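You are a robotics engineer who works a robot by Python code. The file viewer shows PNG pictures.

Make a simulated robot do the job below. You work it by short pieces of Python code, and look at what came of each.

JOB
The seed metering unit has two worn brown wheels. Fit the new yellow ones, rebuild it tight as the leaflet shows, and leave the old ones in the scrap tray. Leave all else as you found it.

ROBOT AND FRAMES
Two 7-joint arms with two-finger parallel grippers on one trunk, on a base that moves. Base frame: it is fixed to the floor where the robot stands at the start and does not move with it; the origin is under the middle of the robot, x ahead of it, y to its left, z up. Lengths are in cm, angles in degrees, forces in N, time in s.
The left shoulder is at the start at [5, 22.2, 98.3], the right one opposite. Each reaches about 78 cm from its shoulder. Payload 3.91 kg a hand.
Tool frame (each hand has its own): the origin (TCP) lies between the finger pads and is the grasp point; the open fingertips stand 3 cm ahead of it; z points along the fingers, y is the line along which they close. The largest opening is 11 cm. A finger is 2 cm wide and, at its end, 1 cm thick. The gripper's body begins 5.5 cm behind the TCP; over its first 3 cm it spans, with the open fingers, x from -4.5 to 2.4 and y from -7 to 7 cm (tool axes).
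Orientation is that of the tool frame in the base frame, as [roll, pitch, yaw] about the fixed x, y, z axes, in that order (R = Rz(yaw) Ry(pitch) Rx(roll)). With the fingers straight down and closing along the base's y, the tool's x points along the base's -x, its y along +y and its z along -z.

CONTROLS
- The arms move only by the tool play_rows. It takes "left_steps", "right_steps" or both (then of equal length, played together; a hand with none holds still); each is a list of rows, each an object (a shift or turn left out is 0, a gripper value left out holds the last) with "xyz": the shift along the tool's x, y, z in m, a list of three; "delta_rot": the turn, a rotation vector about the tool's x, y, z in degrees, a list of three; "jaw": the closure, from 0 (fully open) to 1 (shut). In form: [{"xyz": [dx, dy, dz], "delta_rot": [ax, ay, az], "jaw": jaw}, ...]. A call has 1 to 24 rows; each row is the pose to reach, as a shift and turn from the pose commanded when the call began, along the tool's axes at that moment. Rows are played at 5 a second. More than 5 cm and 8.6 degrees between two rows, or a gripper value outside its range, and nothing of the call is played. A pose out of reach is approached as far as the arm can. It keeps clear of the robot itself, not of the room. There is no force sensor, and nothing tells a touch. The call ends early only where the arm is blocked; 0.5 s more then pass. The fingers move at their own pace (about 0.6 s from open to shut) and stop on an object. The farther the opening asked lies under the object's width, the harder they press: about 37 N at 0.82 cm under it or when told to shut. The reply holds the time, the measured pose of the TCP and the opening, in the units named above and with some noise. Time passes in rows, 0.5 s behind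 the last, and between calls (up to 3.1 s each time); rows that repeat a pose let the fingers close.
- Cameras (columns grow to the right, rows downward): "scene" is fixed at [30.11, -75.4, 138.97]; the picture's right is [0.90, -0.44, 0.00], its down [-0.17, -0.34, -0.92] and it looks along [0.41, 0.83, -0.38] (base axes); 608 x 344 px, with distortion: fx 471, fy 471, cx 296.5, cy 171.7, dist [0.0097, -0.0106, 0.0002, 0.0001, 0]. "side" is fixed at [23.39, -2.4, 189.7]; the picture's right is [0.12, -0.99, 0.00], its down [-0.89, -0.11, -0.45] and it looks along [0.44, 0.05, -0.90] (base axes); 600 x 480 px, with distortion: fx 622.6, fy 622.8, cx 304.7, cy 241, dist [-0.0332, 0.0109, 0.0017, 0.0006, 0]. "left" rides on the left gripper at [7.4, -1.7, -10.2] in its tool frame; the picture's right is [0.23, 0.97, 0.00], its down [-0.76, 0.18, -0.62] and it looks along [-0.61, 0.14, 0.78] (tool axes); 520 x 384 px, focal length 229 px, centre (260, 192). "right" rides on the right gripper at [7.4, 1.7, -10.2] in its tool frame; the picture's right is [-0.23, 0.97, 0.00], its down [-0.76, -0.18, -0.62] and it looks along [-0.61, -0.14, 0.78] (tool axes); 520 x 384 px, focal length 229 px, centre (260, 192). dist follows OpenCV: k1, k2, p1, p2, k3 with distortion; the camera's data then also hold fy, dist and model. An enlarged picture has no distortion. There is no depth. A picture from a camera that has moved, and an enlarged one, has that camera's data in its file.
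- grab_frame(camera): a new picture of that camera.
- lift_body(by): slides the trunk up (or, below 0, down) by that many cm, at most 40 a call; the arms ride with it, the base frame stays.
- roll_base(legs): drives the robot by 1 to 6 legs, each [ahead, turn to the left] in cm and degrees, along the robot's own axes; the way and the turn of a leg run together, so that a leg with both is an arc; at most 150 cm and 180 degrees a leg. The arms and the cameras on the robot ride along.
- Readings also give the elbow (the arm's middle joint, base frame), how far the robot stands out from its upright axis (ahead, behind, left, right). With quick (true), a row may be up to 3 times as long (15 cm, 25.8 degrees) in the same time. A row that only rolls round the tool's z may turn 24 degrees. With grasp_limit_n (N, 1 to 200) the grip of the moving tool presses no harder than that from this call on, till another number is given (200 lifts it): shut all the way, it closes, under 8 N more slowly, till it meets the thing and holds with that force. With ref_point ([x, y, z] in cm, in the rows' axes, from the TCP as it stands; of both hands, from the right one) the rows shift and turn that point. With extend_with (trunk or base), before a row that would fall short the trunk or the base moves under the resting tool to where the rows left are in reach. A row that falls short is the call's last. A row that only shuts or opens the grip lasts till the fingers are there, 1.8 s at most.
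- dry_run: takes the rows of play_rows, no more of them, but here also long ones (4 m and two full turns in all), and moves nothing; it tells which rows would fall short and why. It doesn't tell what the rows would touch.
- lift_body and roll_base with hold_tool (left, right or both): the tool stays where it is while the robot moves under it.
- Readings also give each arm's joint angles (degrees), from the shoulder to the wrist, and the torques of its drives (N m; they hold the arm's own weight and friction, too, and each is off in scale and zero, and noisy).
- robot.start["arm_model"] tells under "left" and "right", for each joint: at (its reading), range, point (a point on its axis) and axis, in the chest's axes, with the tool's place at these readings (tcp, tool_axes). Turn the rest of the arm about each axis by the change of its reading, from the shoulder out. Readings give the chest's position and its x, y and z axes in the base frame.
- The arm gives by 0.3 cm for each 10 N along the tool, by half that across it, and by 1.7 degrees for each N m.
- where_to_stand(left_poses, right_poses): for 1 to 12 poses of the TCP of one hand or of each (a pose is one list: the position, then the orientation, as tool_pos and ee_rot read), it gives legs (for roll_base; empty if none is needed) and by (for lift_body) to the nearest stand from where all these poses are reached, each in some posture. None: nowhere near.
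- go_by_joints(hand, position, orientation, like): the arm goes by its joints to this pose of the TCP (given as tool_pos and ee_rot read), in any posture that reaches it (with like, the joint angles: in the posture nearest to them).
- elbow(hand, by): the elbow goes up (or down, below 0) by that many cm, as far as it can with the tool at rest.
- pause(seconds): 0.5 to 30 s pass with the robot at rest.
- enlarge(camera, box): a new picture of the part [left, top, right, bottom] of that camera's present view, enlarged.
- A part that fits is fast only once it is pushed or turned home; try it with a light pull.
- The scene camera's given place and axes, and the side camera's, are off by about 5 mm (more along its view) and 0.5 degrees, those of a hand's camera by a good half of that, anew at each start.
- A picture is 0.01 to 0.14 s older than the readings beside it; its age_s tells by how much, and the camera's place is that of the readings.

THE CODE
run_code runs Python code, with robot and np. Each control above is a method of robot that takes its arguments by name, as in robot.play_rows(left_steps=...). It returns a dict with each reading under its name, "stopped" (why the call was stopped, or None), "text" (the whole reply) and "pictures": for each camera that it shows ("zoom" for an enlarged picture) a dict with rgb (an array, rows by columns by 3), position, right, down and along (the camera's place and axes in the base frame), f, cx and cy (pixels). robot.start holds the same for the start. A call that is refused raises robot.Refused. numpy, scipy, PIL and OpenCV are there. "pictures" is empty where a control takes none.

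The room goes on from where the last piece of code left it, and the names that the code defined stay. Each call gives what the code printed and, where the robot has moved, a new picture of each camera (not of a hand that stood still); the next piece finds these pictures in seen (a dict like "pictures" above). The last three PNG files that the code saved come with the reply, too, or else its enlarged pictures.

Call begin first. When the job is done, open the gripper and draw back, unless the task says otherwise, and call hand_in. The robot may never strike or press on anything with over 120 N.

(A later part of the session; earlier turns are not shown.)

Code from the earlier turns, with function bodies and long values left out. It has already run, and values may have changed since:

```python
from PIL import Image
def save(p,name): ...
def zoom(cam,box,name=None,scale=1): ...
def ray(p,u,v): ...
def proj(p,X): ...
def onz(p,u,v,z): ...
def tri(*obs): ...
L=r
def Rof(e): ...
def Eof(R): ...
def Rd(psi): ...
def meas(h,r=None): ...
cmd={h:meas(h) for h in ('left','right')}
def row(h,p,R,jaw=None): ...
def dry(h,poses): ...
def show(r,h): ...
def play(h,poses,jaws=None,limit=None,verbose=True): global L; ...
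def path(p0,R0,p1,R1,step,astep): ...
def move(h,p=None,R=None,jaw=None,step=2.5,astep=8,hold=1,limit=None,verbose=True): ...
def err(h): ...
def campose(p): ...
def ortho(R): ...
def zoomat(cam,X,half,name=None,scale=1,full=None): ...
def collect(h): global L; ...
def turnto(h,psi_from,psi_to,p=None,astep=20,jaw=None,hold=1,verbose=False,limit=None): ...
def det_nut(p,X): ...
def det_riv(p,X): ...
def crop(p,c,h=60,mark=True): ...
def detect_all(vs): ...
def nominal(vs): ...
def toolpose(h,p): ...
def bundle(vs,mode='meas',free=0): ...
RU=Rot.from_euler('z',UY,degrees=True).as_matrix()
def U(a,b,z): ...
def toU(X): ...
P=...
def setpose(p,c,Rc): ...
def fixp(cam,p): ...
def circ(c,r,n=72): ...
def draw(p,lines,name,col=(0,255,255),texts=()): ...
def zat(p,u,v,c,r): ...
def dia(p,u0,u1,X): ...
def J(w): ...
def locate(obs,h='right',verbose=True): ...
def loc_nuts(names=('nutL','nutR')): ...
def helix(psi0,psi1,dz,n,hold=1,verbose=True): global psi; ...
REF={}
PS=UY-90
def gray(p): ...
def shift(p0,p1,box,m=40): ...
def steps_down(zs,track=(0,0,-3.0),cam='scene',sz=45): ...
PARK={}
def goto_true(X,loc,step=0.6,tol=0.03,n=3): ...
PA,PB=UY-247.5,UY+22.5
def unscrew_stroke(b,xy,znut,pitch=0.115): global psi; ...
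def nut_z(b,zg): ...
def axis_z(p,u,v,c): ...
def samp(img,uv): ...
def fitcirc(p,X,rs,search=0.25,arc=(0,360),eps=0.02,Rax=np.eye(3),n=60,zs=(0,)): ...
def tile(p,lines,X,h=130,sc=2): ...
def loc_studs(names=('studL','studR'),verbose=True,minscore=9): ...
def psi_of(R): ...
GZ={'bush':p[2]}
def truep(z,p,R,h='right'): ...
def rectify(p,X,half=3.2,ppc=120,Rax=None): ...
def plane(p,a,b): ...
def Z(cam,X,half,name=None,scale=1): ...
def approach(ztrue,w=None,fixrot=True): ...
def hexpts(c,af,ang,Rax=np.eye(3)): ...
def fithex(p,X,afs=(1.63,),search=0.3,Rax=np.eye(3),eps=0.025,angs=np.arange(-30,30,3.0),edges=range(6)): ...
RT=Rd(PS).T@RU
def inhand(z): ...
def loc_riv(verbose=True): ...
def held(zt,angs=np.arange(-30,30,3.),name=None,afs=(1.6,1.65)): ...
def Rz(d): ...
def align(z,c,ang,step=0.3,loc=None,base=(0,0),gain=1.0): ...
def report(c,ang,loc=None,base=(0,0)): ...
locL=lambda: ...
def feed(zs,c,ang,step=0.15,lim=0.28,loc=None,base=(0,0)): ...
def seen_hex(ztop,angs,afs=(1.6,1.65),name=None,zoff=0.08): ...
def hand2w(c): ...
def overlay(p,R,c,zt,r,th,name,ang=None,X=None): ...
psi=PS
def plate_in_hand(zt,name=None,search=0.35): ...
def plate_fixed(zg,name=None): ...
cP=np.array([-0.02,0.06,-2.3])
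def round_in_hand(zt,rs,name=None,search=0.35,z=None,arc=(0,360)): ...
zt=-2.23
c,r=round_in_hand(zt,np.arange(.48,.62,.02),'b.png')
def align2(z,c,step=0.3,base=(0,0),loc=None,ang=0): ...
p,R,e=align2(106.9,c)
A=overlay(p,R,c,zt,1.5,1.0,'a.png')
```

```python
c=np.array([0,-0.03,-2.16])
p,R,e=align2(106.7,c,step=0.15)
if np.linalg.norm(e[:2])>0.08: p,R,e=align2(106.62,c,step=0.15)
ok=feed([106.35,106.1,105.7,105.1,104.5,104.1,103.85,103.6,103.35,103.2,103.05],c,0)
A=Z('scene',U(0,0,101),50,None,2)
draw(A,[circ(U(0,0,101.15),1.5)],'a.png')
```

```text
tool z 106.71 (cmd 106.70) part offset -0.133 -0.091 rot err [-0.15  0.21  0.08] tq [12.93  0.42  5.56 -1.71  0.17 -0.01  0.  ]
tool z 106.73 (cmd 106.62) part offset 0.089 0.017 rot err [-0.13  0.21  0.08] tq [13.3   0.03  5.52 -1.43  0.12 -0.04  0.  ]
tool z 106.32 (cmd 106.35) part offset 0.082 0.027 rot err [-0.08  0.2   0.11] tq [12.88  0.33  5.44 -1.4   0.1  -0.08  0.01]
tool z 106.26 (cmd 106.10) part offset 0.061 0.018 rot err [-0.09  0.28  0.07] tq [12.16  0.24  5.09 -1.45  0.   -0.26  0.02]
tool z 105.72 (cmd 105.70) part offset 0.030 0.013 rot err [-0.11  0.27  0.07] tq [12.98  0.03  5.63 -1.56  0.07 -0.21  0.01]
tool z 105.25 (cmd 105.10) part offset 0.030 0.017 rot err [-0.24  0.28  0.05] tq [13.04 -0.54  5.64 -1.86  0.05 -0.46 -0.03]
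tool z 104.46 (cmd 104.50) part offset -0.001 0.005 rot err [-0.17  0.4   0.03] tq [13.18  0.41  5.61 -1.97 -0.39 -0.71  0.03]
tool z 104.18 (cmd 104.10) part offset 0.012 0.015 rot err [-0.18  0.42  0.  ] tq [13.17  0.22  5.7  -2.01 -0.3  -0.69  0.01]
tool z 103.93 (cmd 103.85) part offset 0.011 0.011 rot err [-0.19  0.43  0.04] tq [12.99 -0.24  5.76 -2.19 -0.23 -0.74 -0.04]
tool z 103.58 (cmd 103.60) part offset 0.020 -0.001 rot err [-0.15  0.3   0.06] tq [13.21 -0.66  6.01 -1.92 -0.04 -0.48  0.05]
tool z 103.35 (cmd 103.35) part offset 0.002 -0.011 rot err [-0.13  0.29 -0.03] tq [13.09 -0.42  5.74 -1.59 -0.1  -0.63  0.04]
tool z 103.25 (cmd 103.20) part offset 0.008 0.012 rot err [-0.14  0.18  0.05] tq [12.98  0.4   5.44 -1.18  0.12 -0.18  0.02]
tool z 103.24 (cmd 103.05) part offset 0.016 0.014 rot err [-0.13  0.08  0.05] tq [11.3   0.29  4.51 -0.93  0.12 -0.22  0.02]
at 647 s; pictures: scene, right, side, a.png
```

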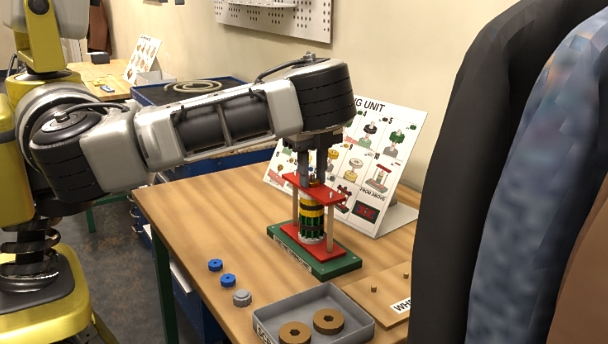

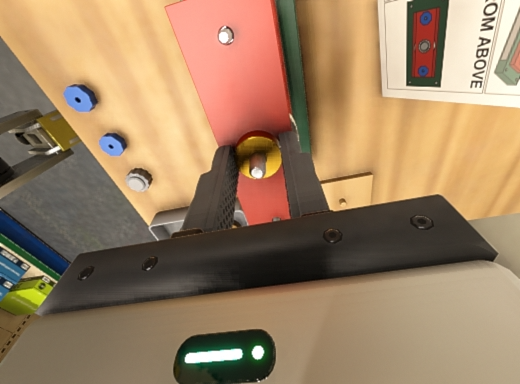

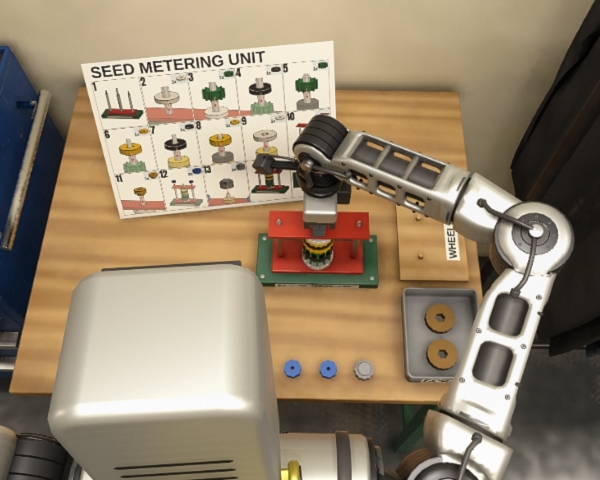

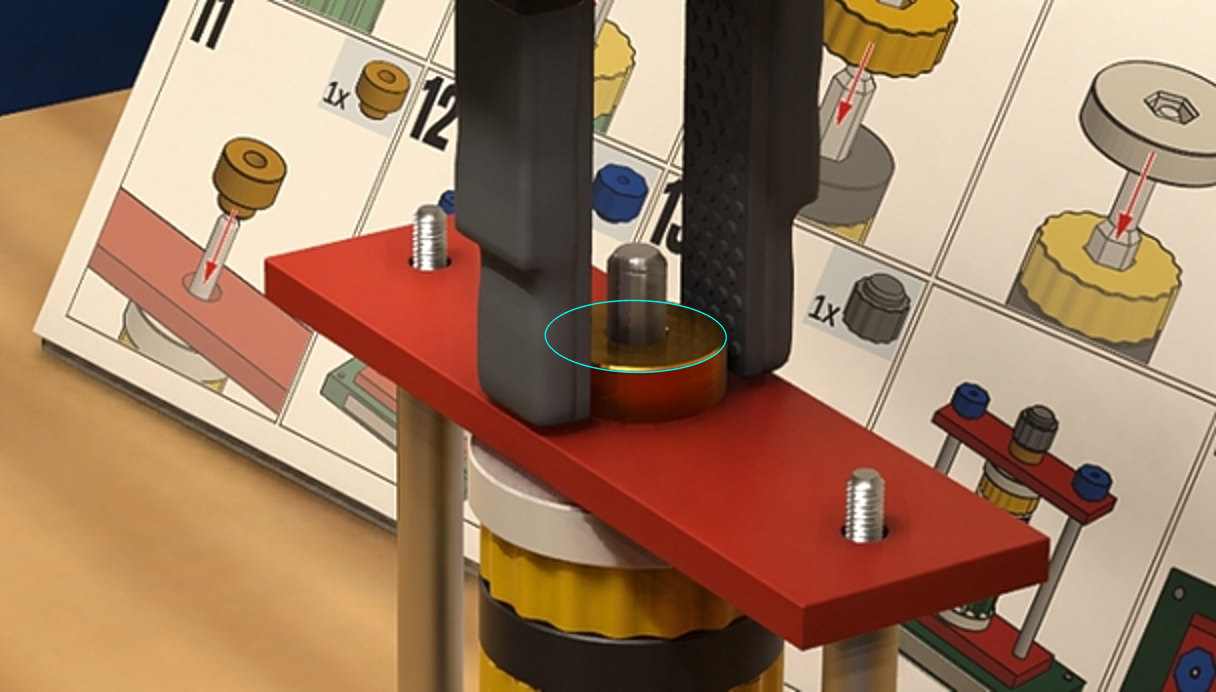

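```python
move('right',np.r_[cmd['right'][0][:2],103.2],verbose=False)
move('right',jaw=J(4.5),hold=3,verbose=False)
move('right',np.r_[cmd['right'][0][:2],106],step=1.0,verbose=False)
A=Z('scene',U(0,0,101),50,None,2)
draw(A,[circ(U(0,0,101.15),1.5),circ(U(0,0,100.17),1.5)],'c.png')
def pick_nut(name):
    global psi
    pk=PARK[name][0]; psi=PS
    move('right',np.r_[cmd['right'][0][:2],109],step=2,verbose=False)
    move('right',np.r_[pk[:2],109],Rd(PS),step=2.5,jaw=J(4.4),verbose=False)
    move('right',np.r_[pk[:2],92],step=2.0,hold=1,verbose=False)
    move('right',np.r_[pk[:2],89.6],step=0.6,hold=2,verbose=False)
    c=nut_in_hand(86.63-89.7); assert np.linalg.norm(c[:2])<0.45
    move('right',np.r_[(cmd['right'][0]+hand2w(c))[:2],88.36],step=0.4,hold=2,verbose=False)
    move('right',jaw=J(3.3),hold=1,verbose=False)
    move('right',jaw=1,hold=6,limit=200)
    c=nut_in_hand(-1.8)
    move('right',cmd['right'][0]+[0,0,2.0],step=0.4,hold=1,verbose=False)
    move('right',np.r_[cmd['right'][0][:2],109],step=2,verbose=False)
def nut_in_hand(zt,z=None):
    z=inhand(z or zoom('right',[214,118,302,183])); uv=det_nut(z,None); c=onz(z,*uv,zt); print('nut in hand',c.round(3).tolist()); return c
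nut_in_hand(-1.82,REF['nutR']); nut_in_hand(-1.82,REF['nutL'])
pick_nut('nutR')
turnto('right',psi,PB,p=U(0.15,-6.45,109)); psi=PB
move('right',U(0.15,-6.45,105.4),step=0.8,hold=2)
c=nut_in_hand(-1.8)
loc_riv(); loc_studs(('studL',))
A=Z('scene',P['nutR'],50,'a.png',2)
```

```text
nut in hand [0.007, -0.05, -1.82]
nut in hand [0.009, 0.027, -1.82]
nut in hand [-0.127, 0.054, -3.07]
right t 660.7 pos [50.91 -3.18 88.37] rot [-179.8    0.1   95.8] w 2.83 q [  92.   35. -120.  133. -109.   68.   11.] tq [ 9.    0.15  3.94  1.33  0.14 -0.03  0.  ] stop None
nut in hand [0.022, -0.012, -1.8]
right t 669.3 pos [ 71.52  -5.65 105.34] rot [-179.8   -0.2 -151.6] w 2.83 q [ 100.   37.  -93.   93.  -82.   93. -147.] tq [12.06  0.27  5.49 -0.51  0.06 -0.09  0.03] stop None
nut in hand [0.017, 0.006, -1.8]
3 rivets
true U [-0.03, -6.486, 105.423] true-cmd [-0.176, -0.054, 0.023] rot [-0.21  0.13  0.14] res [0.001, 0.0, -0.0, 0.002, -0.001, -0.002]
weak studL 7.294831
Traceback (most recent call last):
  File "code84", line 27, in <module>
    loc_riv(); loc_studs(('studL',))
               ~~~~~~~~~^^^^^^^^^^^^
  File "code40", line 12, in loc_studs
    return locate(obs,verbose=verbose)
  File "code19", line 4, in locate
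    p0,R0=toolpose(h,obs[0][0]); pm,Rm=meas(h)
                     ~~~^^^
IndexError: list index out of range
at 669 s; pictures: scene, right, side, c.png
```

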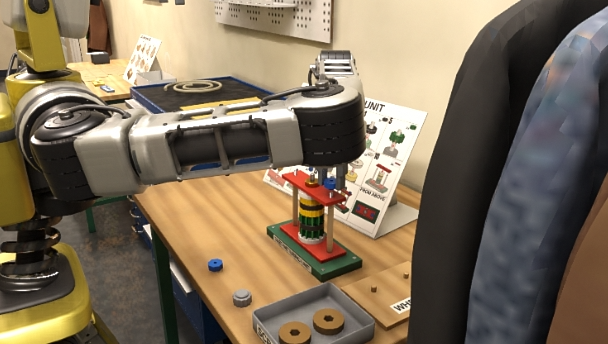

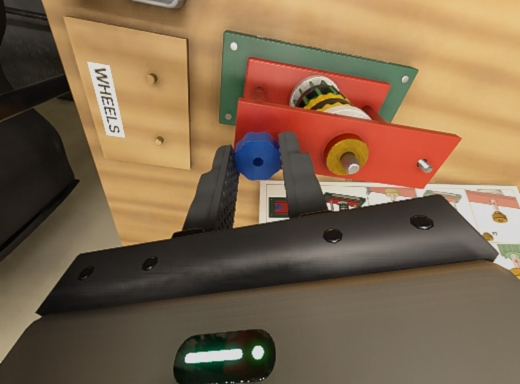

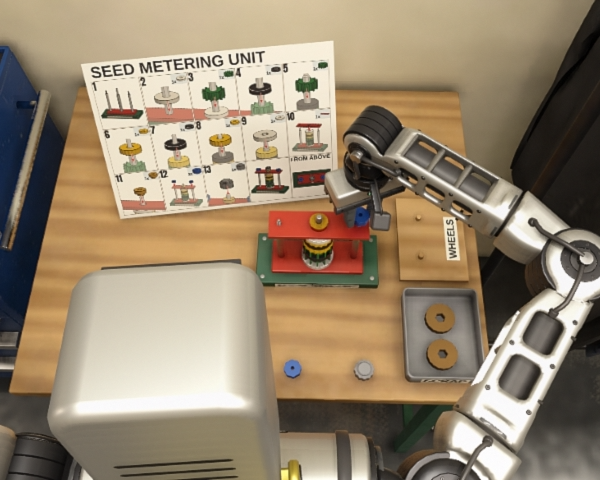

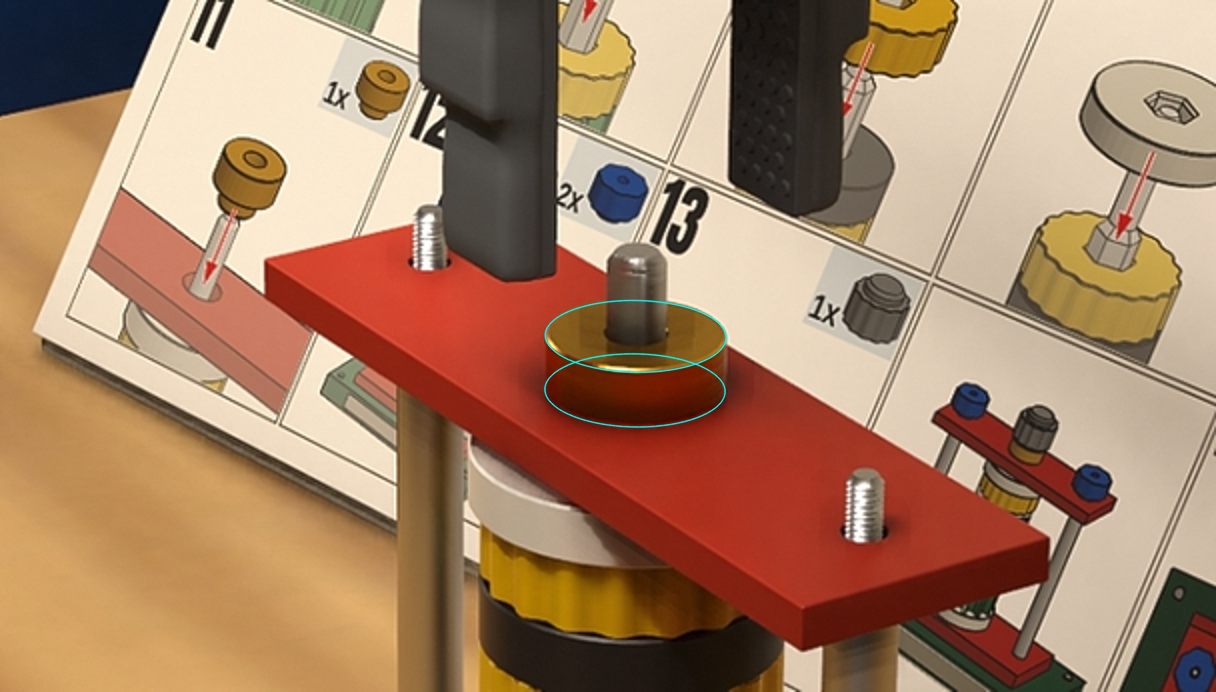

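```python
lr=lambda:loc_riv(verbose=False)
aB=PS-PB
p,R,e=align2(104.75,c,step=0.2,base=(0,-6.5),loc=lr,ang=aB)
if np.linalg.norm(e[:2])>0.08:
    move('right',cmd['right'][0]-RU@np.r_[e[:2]*0.5,0.05],verbose=False); report(c,aB,lr,(0,-6.5))
ok=feed([104.5,104.3,104.1,103.95,103.82],c,aB,loc=lr,base=(0,-6.5),lim=0.2)
print(nut_z(-6.5,102.2))
A=Z('scene',P['nutR'],50,'a.png',2)
```

```text
tool z 104.86 (cmd 104.75) part offset 0.104 0.025 rot err [-0.17  0.09  0.14] tq [12.58 -0.34  5.61 -0.66  0.16  0.    0.  ]
tool z 104.82 (cmd 104.70) part offset 0.055 -0.059 rot err [-0.13  0.06  0.14] tq [12.28  0.03  5.49 -0.59  0.1  -0.08  0.02]
tool z 104.57 (cmd 104.50) part offset 0.055 -0.055 rot err [-0.12  0.1   0.14] tq [12.27  0.16  5.49 -0.53  0.11 -0.05  0.01]
tool z 104.40 (cmd 104.30) part offset 0.033 -0.025 rot err [-0.15  0.08  0.14] tq [12.16  0.09  5.28 -0.53  0.07 -0.07  0.03]
tool z 104.15 (cmd 104.10) part offset 0.013 -0.026 rot err [-0.11  0.07  0.17] tq [12.3   0.39  5.52 -1.    0.06 -0.05 -0.03]
tool z 104.01 (cmd 103.95) part offset -0.028 -0.014 rot err [-0.04  0.08  0.16] tq [12.34 -0.36  5.44 -1.29 -0.13  0.08  0.  ]
tool z 104.01 (cmd 103.82) part offset -0.040 -0.021 rot err [-0.02  0.    0.17] tq [10.76 -0.39  4.47 -0.86  0.07 -0.04  0.  ]
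(102.163, 0.0)
at 674 s; pictures: scene, right, side, a.png
```

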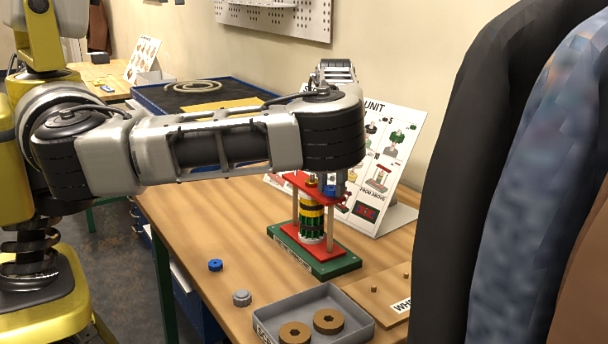

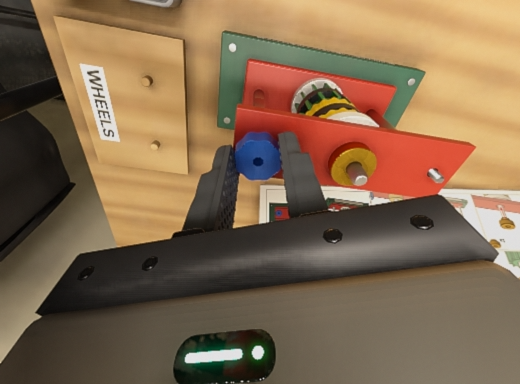

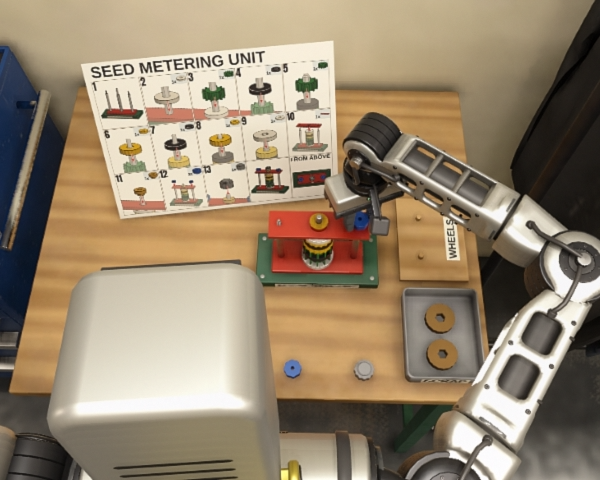

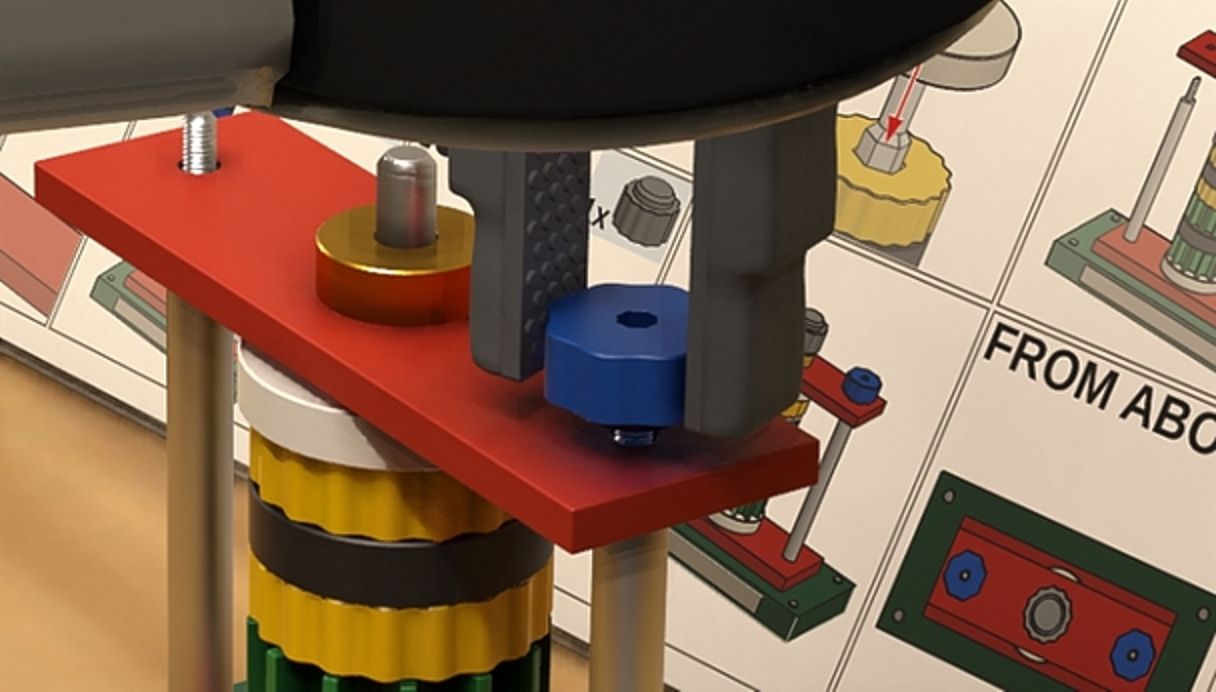

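```python
move('right',np.r_[cmd['right'][0][:2],103.86],verbose=False)
for k in range(3):
    helix(psi,psi-90,-0.025,8); print(err('right'))
pc=cmd['right'][0].copy()
p0,R=loc_riv()
move('right',pc+[0,0,0.32]); p1,R=loc_riv()
move('right',pc+[0,0,0.1],verbose=False)
A=Z('scene',P['nutR'],50,'a.png',2)
```

```text
right t 677.0 pos [ 71.64  -5.72 104.  ] rot [179.9  -0.2 118.1] w 2.83 q [101.  37. -96.  94. -81.  89. -57.] tq [11.65  0.79  4.36 -0.54  0.14  0.41  0.06] stop None
(array([-0.04,  0.03,  0.17]), array([ 0.22,  0.01, -0.18]))
right t 679.0 pos [ 71.68  -5.72 103.97] rot [179.9  -0.2  28.1] w 2.83 q [ 104.   37. -101.   94.  -79.   86.   33.] tq [10.51  0.41  3.79 -0.63  0.23  0.29  0.04] stop None
(array([0.  , 0.03, 0.16]), array([ 0.01, -0.22, -0.18]))
right t 681.0 pos [ 71.6   -5.76 103.88] rot [179.9  -0.1 -62. ] w 2.83 q [ 108.   36. -106.   94.  -76.   84.  123.] tq [11.34 -0.71  3.96 -1.11  0.25  0.26  0.05] stop None
(array([-0.08, -0.01,  0.1 ]), array([-0.14,  0.04, -0.28]))
2 rivets
true U [0.047, -6.498, 103.878] true-cmd [-0.096, -0.033, 0.093] rot [-0.06 -0.04  0.01] res [0.002, -0.016, -0.002, 0.016]
right t 681.4 pos [ 71.6   -5.76 103.88] rot [179.9  -0.1 -62. ] w 2.83 q [ 108.   36. -106.   94.  -76.   84.  123.] tq [13.04  0.26  5.57 -1.08  0.1   0.19 -0.08] stop None
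2 rivets
true U [0.035, -6.5, 103.861] true-cmd [-0.107, -0.035, -0.244] rot [-0.07  0.03 -0.34] res [-0.003, 0.002, 0.003, -0.003]
at 682 s; pictures: scene, right, side, a.png
```

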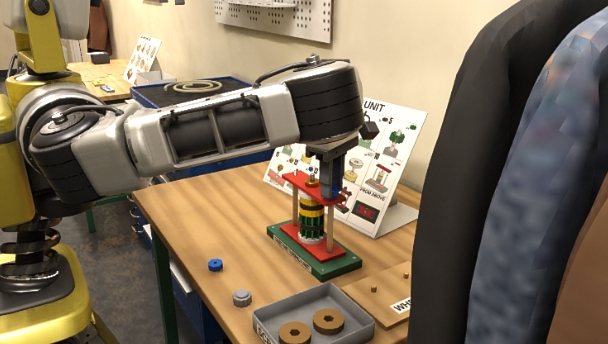

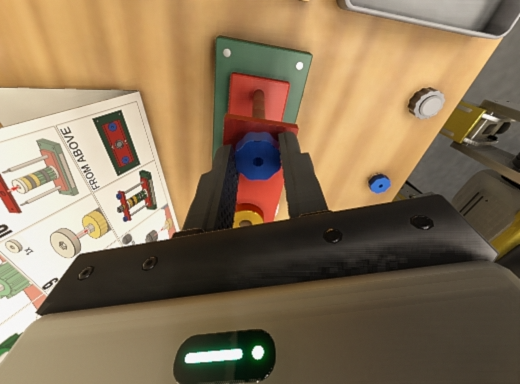

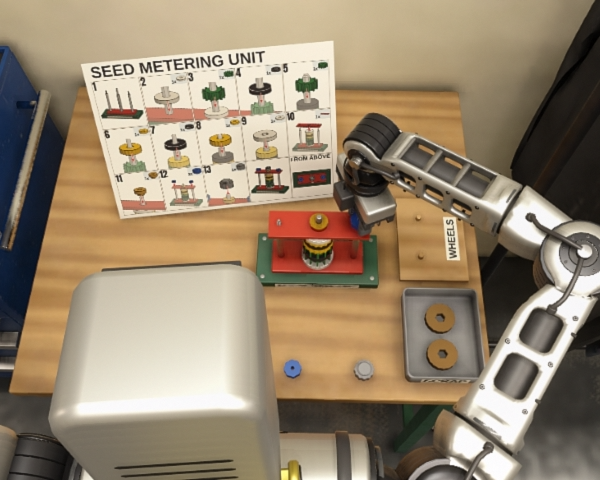

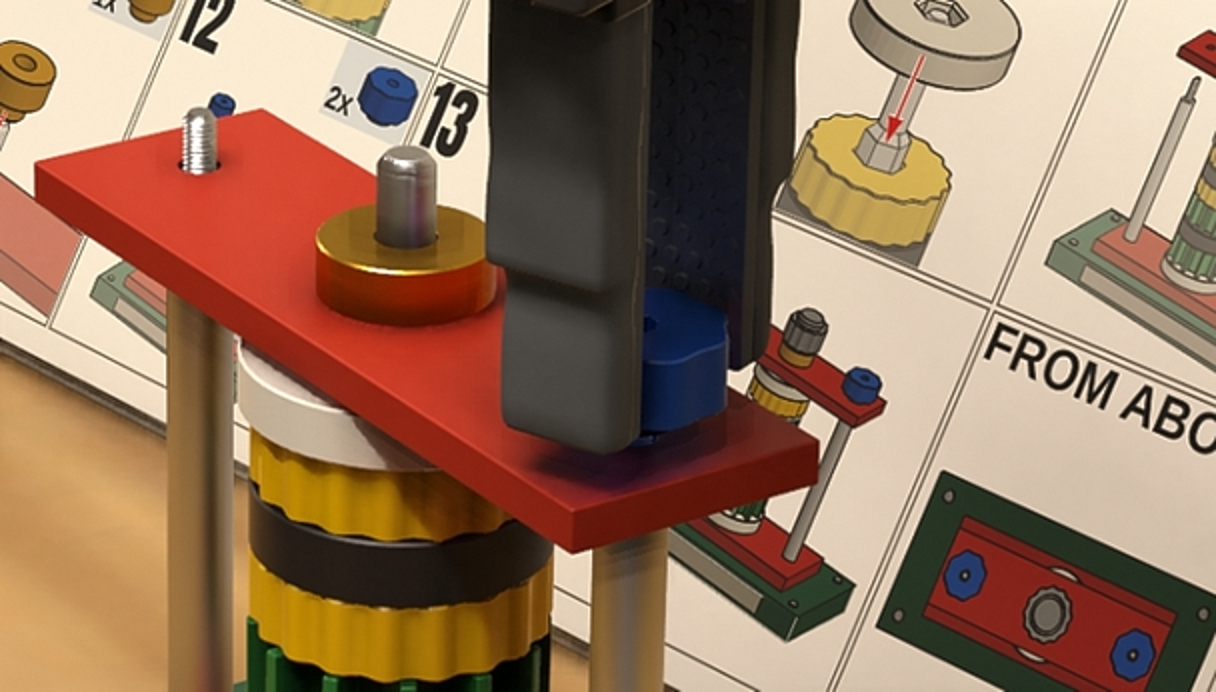

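```python
def regrip(b,xy,zg):
    global psi
    move('right',np.r_[xy[:2],zg+1.8],jaw=J(4.0),hold=2,verbose=False)
    turnto('right',psi,PB,astep=22.5); psi=PB
    zz=nut_z(b,zg); print('nut top',zz)
    return zz[0]
def grip_nut():
    move('right',jaw=J(3.3),hold=0,verbose=False)
    move('right',jaw=1,hold=3,verbose=False); print('w',L['right_width'])
xyR=cmd['right'][0].copy()
zn=regrip(-6.5,xyR,102.09)
r=robot.elbow(hand='right',by=4); L=r; print(r['right_elbow'],err('right'))
print(nut_z(-6.5,zn)); loc_riv()
```

```text
nut top (102.087, -0.011)
[55.77, -29.35, 125.95] (array([-0.14, -0.13,  0.06]), array([-0.14,  0.04, -0.08]))
(102.086, -0.014)
3 rivets
true U [0.038, -6.573, 103.936] true-cmd [-0.097, -0.107, 0.046] rot [-0.11  0.02 -0.12] res [-0.0, 0.001, 0.001, 0.0, -0.0, -0.001]
at 687 s; pictures: scene, right, side, 1533_zoom.png, 1534_zoom.png, 1535_zoom.png
```

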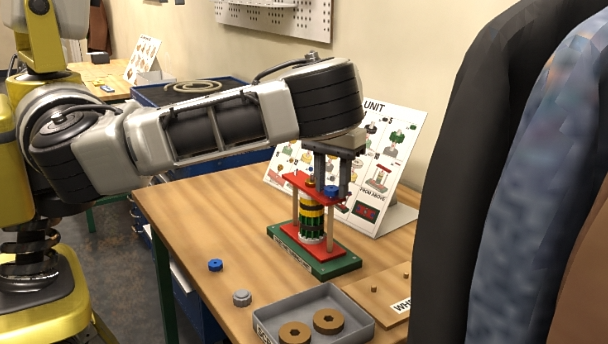

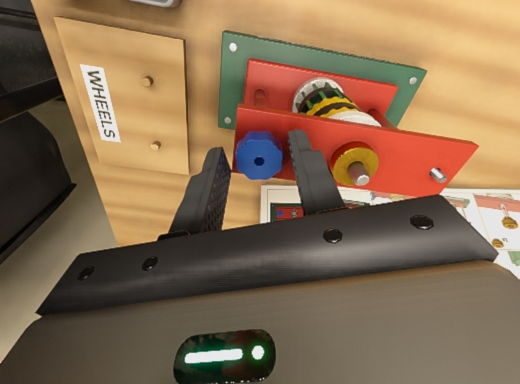

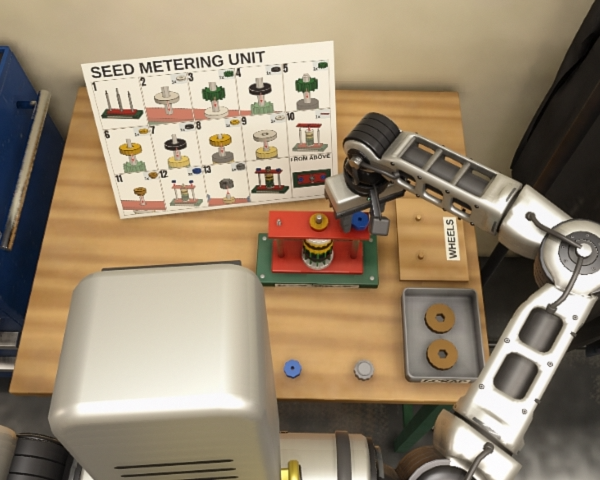

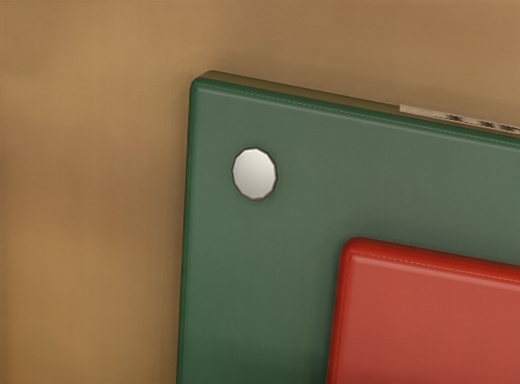

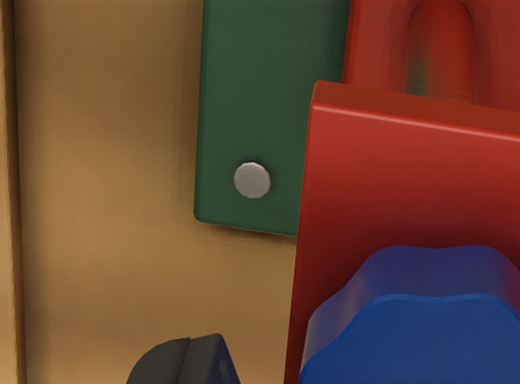

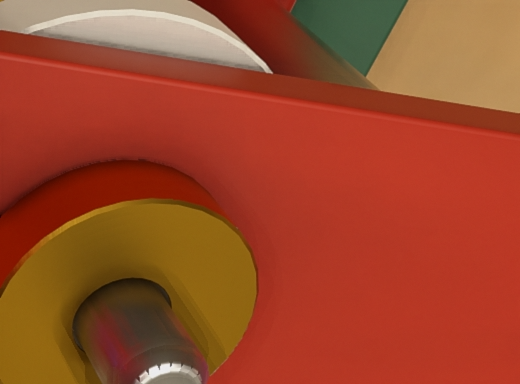

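```python
xyR=xyR+RU@np.array([-0.01,0.03,0])
for i in range(3):
    grip_nut()
    helix(psi,PA,-0.09,16); print(err('right'))
    zn=regrip(-6.5,xyR,zn-0.075)
A=Z('scene',P['nutR'],50,'a.png',1.5)
```

```text
w 2.83
right t 692.2 pos [ 71.65  -5.76 103.78] rot [-179.8    0.   -62.2] w 2.83 q [ 121.   31. -125.   94.  -64.   72.  118.] tq [10.64 -1.03  3.86 -2.23  0.25  0.32 -0.04] stop None
(array([-0.03, -0.01, -0.02]), array([ 0.09, -0.18, -0.48]))
nut top (102.014, -0.0)
w 2.82
right t 701.4 pos [ 71.5   -5.66 103.78] rot [179.9   0.  -61.7] w 2.82 q [ 120.   31. -124.   94.  -65.   72.  118.] tq [12.43 -1.12  4.58 -2.33  0.22  0.12  0.03] stop None
(array([-0.16,  0.06,  0.06]), array([-0.05,  0.09,  0.02]))
nut top (101.94, 0.005)
w 2.83
right t 711.3 pos [ 71.62  -5.7  103.62] rot [180.    0.1 -61.7] w 2.83 q [ 119.   32. -124.   94.  -66.   73.  118.] tq [14.91  0.07  6.06 -2.66  0.02  0.13 -0.01] stop None
(array([-0.04,  0.02, -0.03]), array([0.09, 0.05, 0.02]))
nut top (101.86, -0.008)
at 716 s; pictures: scene, right, side, a.png
```

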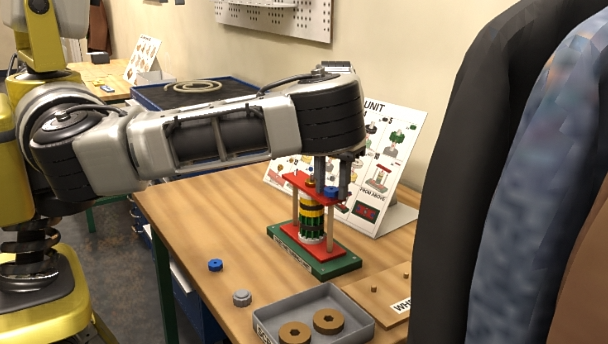

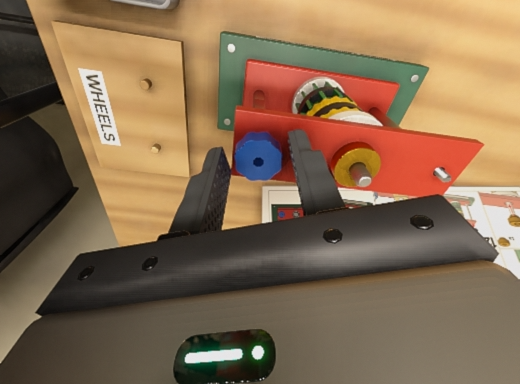

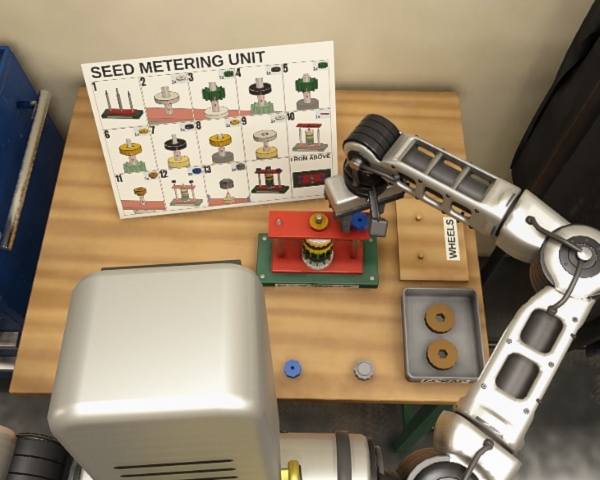

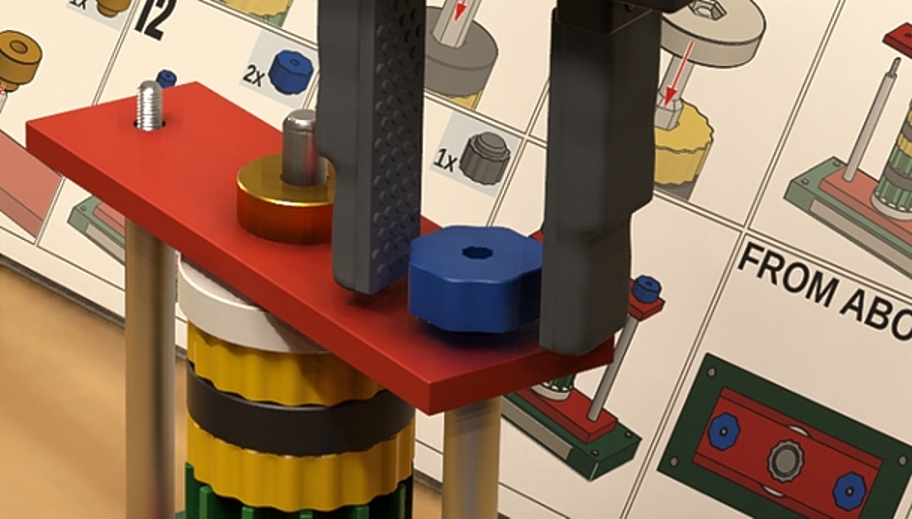

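```python
def tighten(maxdeg,step=5,tlim=0.33):
    global psi
    tot=0; log=[]
    while tot<maxdeg:
        helix(psi,psi-step,-0.1*step/360,2,hold=0,verbose=False); tot+=step
        t=L['right_joint torques'][6]; ye=err('right')[1][2]
        log.append((tot,t,round(float(ye),2),L['right_width']))
        if abs(t)>tlim or ye>1.2: break
    print(log); return log
grip_nut()
helix(psi,psi-180,-0.055,12)
zn=regrip(-6.5,xyR,zn-0.05)
grip_nut()
helix(psi,psi-45,-0.012,5)
lg=tighten(190)
```

```text
w 2.82
right t 721.1 pos [ 71.48  -5.67 103.55] rot [179.9   0.   28.2] w 2.82 q [ 113.   34. -114.   94.  -72.   78.   31.] tq [14.97 -0.03  6.49 -2.05 -0.02  0.11 -0.01] stop None
nut top (101.812, -0.007)
w 2.85
right t 728.1 pos [ 71.56  -5.61 103.55] rot [179.8  -0.3 163.5] w 2.85 q [ 106.   36. -104.   94.  -78.   85. -103.] tq [12.72 -0.05  5.23 -1.07  0.2   0.03  0.06] stop None
[(5, 0.06, 0.02, 2.85), (10, 0.02, 0.12, 2.85), (15, 0.06, 0.22, 2.85), (20, 0.02, 0.02, 2.85), (25, 0.03, 0.02, 2.85), (30, 0.06, 0.22, 2.85), (35, 0.05, 0.22, 2.85), (40, 0.06, 0.42, 2.85), (45, -0.06, 0.02, 2.85), (50, 0.03, 0.12, 2.85), (55, -0.01, 0.02, 2.85), (60, 0.02, 0.12, 2.85), (65, 0.07, 0.32, 2.85), (70, 0.03, 0.22, 2.85), (75, 0.05, 0.22, 2.85), (80, 0.01, 0.02, 2.85), (85, 0.01, 0.02, 2.85), (90, 0.08, 0.22, 2.85), (95, 0.04, 0.32, 2.85), (100, 0.04, 0.02, 2.85), (105, 0.09, -0.08, 2.85), (110, 0.09, 0.32, 2.85), (115, 0.09, 0.22, 2.85), (120, 0.1, 0.42, 2.85), (125, 0.15, 0.32, 2.85), (130, 0.15, 0.22, 2.85), (135, 0.13, 0.32, 2.85), (140, 0.15, 0.32, 2.85), (145, 0.2, 0.42, 2.85), (150, 0.2, 0.42, 2.85), (155, 0.17, 0.42, 2.85), (160, 0.19, 0.52, 2.85), (165, 0.23, 0.32, 2.85), (170, 0.25, 0.52, 2.85), (175, 0.23, 0.42, 2.85), (180, 0.26, 0.32, 2.85), (185, 0.28, 0.52, 2.85),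 (190, 0.29, 0.52, 2.85)]
at 754 s; pictures: scene, right, side, 1562_zoom.png
```

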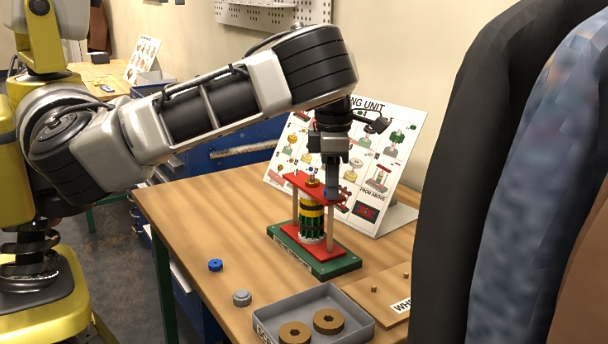

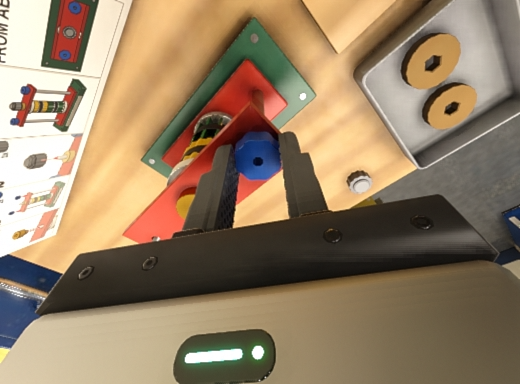

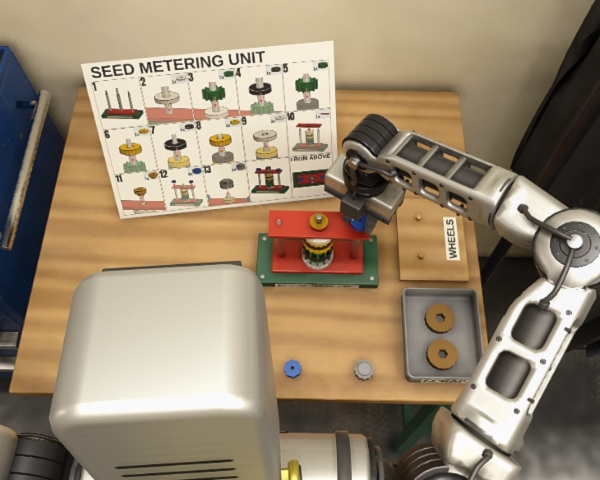

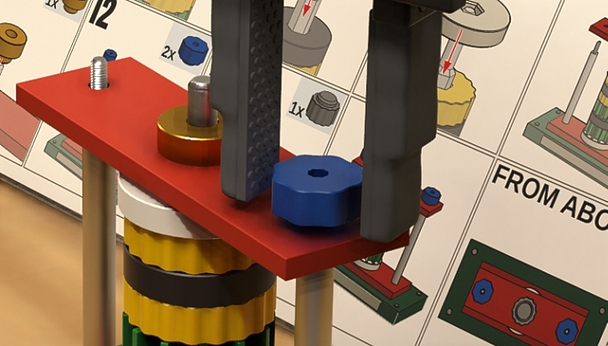

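```python
zn=regrip(-6.5,xyR,101.77)
A=Z('scene',P['nutR'],50,'b.png',1.5)
P['nutR']=U(0,-6.5,zn)
move('right',np.r_[cmd['right'][0][:2],107],step=1,verbose=False)
turnto('right',psi,PS); psi=PS
pick_nut('nutL')
turnto('right',psi,PB,p=U(0.15,6.58,109)); psi=PB
move('right',U(0.15,6.58,105.4),step=0.8,hold=2)
c=nut_in_hand(-1.8)
loc_riv(); loc_nuts(('nutR',))
A=Z('scene',P['nutL'],50,'a.png',1.5)
```

```text
nut top (101.759, 0.006)
nut in hand [0.065, 0.105, -3.07]
right t 771.8 pos [50.47  2.76 88.53] rot [-179.8    0.2   95.6] w 2.8 q [ 101.   16. -125.  126. -100.   58.   20.] tq [ 9.74  0.51  4.02  0.45  0.13 -0.02  0.  ] stop None
nut in hand [0.023, 0.044, -1.8]
right t 780.5 pos [ 70.19   7.27 105.48] rot [-179.8    0.  -151.9] w 2.8 q [ 102.   15.  -96.   82.  -78.   89. -136.] tq [13.95  0.98  5.43 -1.38  0.18  0.04 -0.04] stop None
nut in hand [0.024, 0.049, -1.8]
2 rivets
true U [-0.099, 6.555, 105.446] true-cmd [-0.245, -0.05, 0.046] rot [-0.14 -0.12 -0.2 ] res [0.0, 0.001, -0.0, -0.0]
true U [-0.105, 6.542, 105.441] true-cmd [-0.25, -0.063, 0.041] rot [-0.14 -0.12 -0.17] res [-0.0, 0.0]
at 781 s; pictures: scene, right, side, b.png, a.png
```

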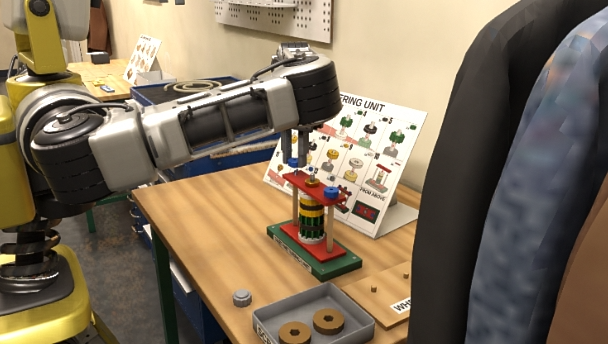

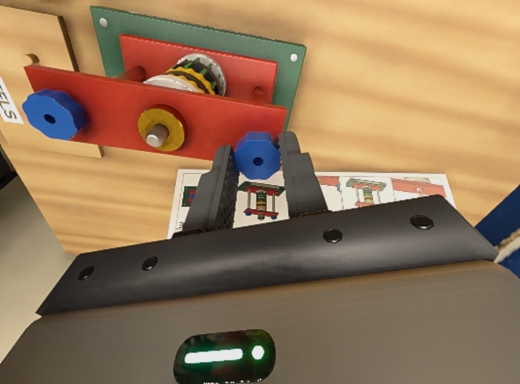

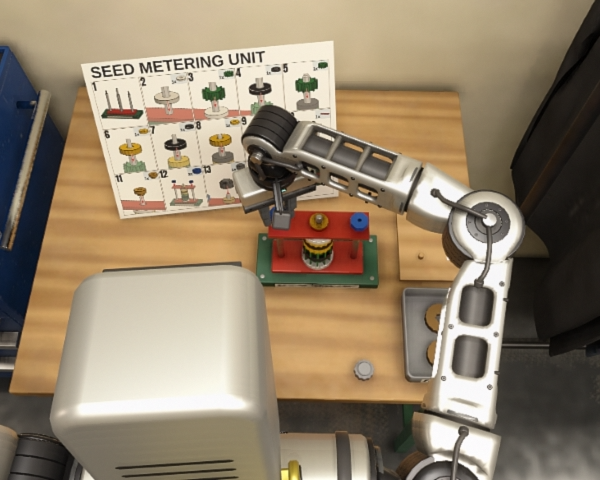

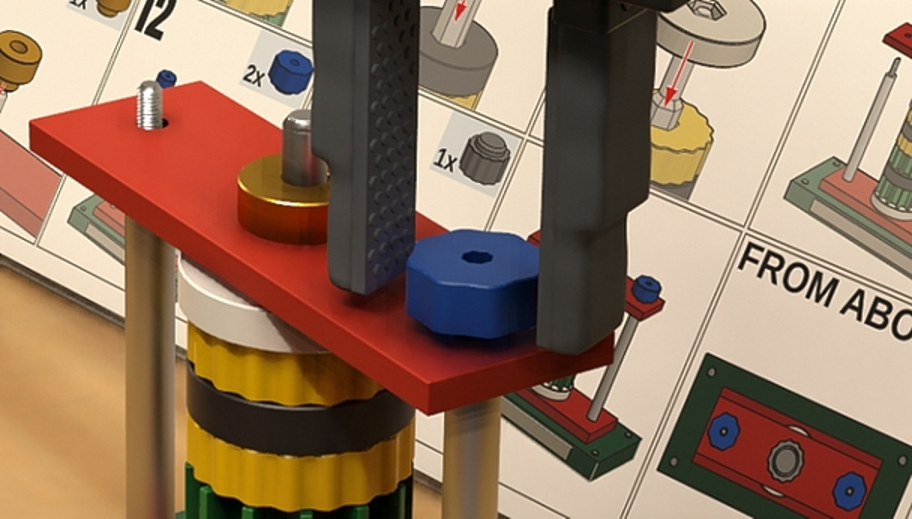

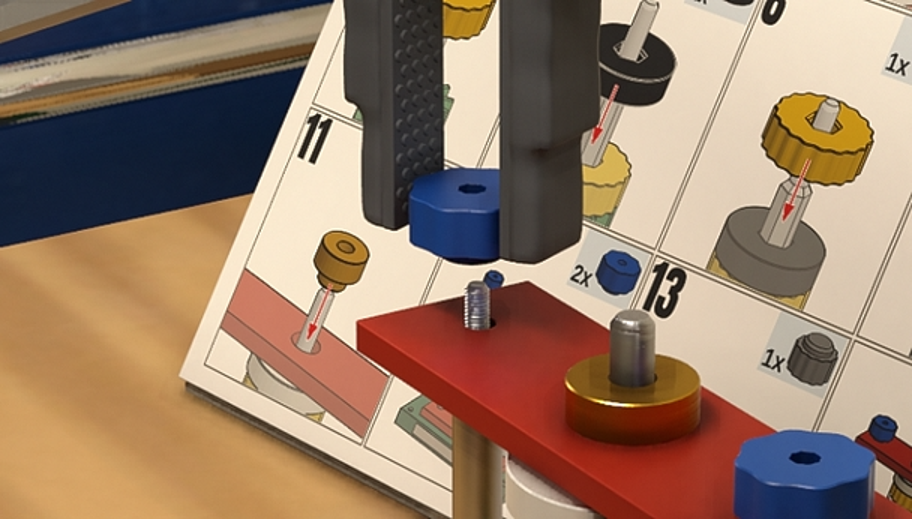

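```python
p,R,e=align2(104.8,c,step=0.2,base=(0,6.5),loc=lr,ang=aB)
if np.linalg.norm(e[:2])>0.08:
    move('right',cmd['right'][0]-RU@np.r_[e[:2]*0.5,0.05],verbose=False); p,R,e=report(c,aB,lr,(0,6.5))
ok=feed([104.55,104.35,104.15,104.0,103.88],c,aB,loc=lr,base=(0,6.5),lim=0.2)
zz=nut_z(6.5,102.2); print(zz)
A=Z('scene',P['nutL'],50,'a.png',1.5)
```

```text
tool z 104.88 (cmd 104.80) part offset 0.054 -0.070 rot err [-0.18 -0.11 -0.21] tq [13.79  0.89  5.41 -1.11  0.16  0.01  0.02]
tool z 104.79 (cmd 104.75) part offset 0.065 -0.057 rot err [-0.2  -0.09 -0.19] tq [13.19  1.02  5.32 -1.    0.14 -0.02  0.  ]
tool z 104.64 (cmd 104.55) part offset 0.055 -0.064 rot err [-0.16 -0.14 -0.2 ] tq [13.17  0.68  5.31 -1.1   0.15  0.01 -0.01]
tool z 104.45 (cmd 104.35) part offset 0.041 0.031 rot err [-0.33 -0.02 -0.21] tq [13.22  0.23  5.31 -1.67 -0.06 -0.24 -0.03]
tool z 104.22 (cmd 104.15) part offset -0.043 -0.012 rot err [-0.2 -0.1 -0.2] tq [13.7   1.1   5.36 -1.11 -0.07 -0.25  0.04]
tool z 104.07 (cmd 104.00) part offset -0.055 -0.010 rot err [-0.12 -0.01 -0.11] tq [13.44  1.84  5.46 -1.79 -0.25 -0.08 -0.08]
tool z 104.08 (cmd 103.88) part offset -0.060 -0.015 rot err [-0.15 -0.02 -0.12] tq [11.99  0.77  4.67 -2.   -0.33 -0.5  -0.07]
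(102.166, 0.011)
at 786 s; pictures: scene, right, side, a.png
```

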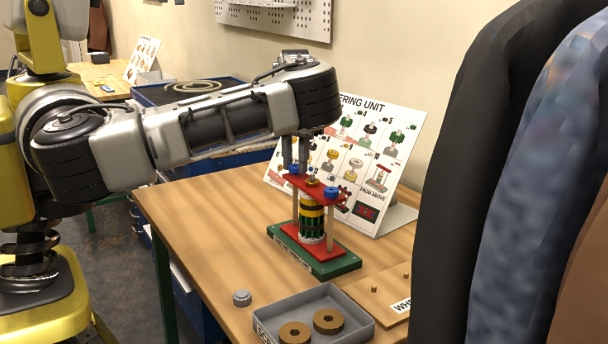

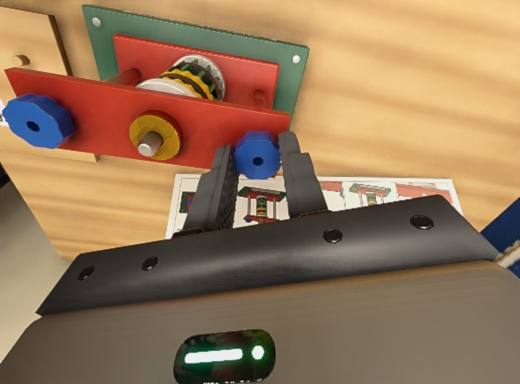

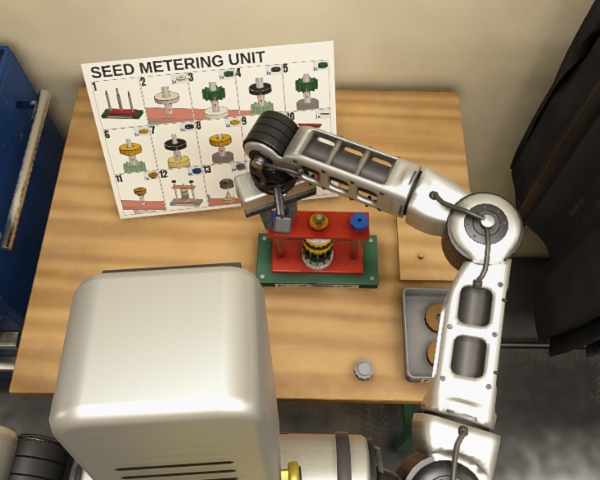

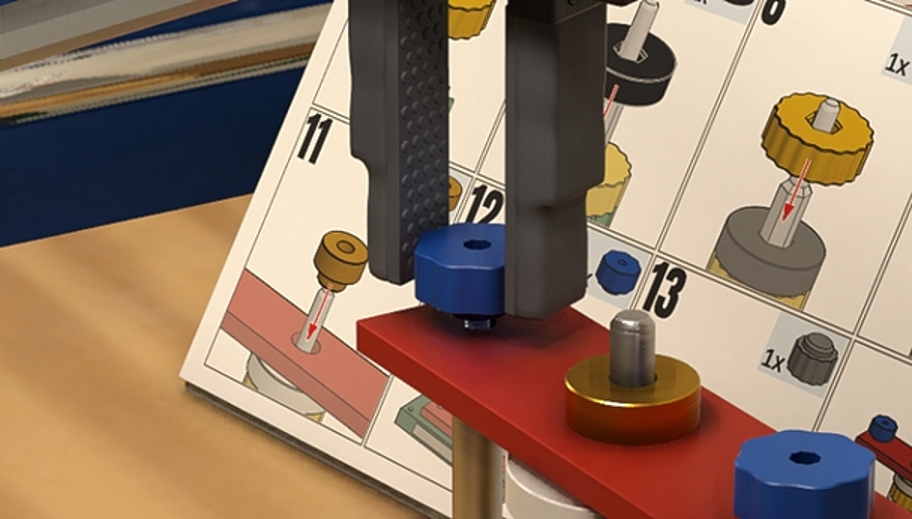

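```python
move('right',np.r_[cmd['right'][0][:2],103.92]+RU@np.array([-0.03,0.02,0]),verbose=False)
for k in range(3):
    helix(psi,psi-90,-0.025,8); print(err('right'))
pc=cmd['right'][0].copy()
A0=Z('scene',P['nutL'],50)
move('right',pc+[0,0,0.34]); print(err('right'))
A1=Z('scene',P['nutL'],50); u,v=proj(A0,U(0,6.5,102.5)); print(shift(A0,A1,[u-45,v-35,u+45,v+35]))
move('right',pc+[0,0,0.1],verbose=False)
Image.fromarray(np.hstack([A0['rgb'],A1['rgb']])).save('a.png')
```

```text
right t 788.3 pos [ 70.42   7.35 104.02] rot [-179.8    0.   118.5] w 2.8 q [ 104.   15. -102.   82.  -75.   84.  -48.] tq [13.26  0.3   4.78 -1.61 -0.19 -0.48  0.07] stop None
(array([-0.04,  0.09,  0.12]), array([-0.1 ,  0.18,  0.22]))
right t 790.4 pos [ 70.3    7.2  103.85] rot [-179.8   -0.1   28.1] w 2.8 q [ 110.   14. -110.   82.  -68.   79.   41.] tq [12.61  0.38  4.08 -1.76  0.16 -0.1   0.06] stop None
(array([-0.16, -0.06, -0.02]), array([ 0.22,  0.01, -0.18]))
right t 792.3 pos [ 70.29   7.17 103.83] rot [-180.     0.3  -61.6] w 2.8 q [ 117.   10. -120.   82.  -59.   72.  127.] tq [12.45  0.35  3.94 -2.68  0.12 -0.6   0.04] stop None
(array([-0.17, -0.09, -0.01]), array([0.26, 0.14, 0.12]))
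right t 792.7 pos [ 70.29   7.17 103.83] rot [180.    0.2 -62. ] w 2.8 q [ 117.   11. -120.   82.  -59.   72.  127.] tq [14.65  1.03  5.58 -4.03  0.01 -0.28 -0.03] stop None
(array([-0.17, -0.09, -0.35]), array([ 0.18,  0.09, -0.28]))
(array([0.27, 0.15]), np.float32(0.888211))
at 793 s; pictures: scene, right, side, a.png
```

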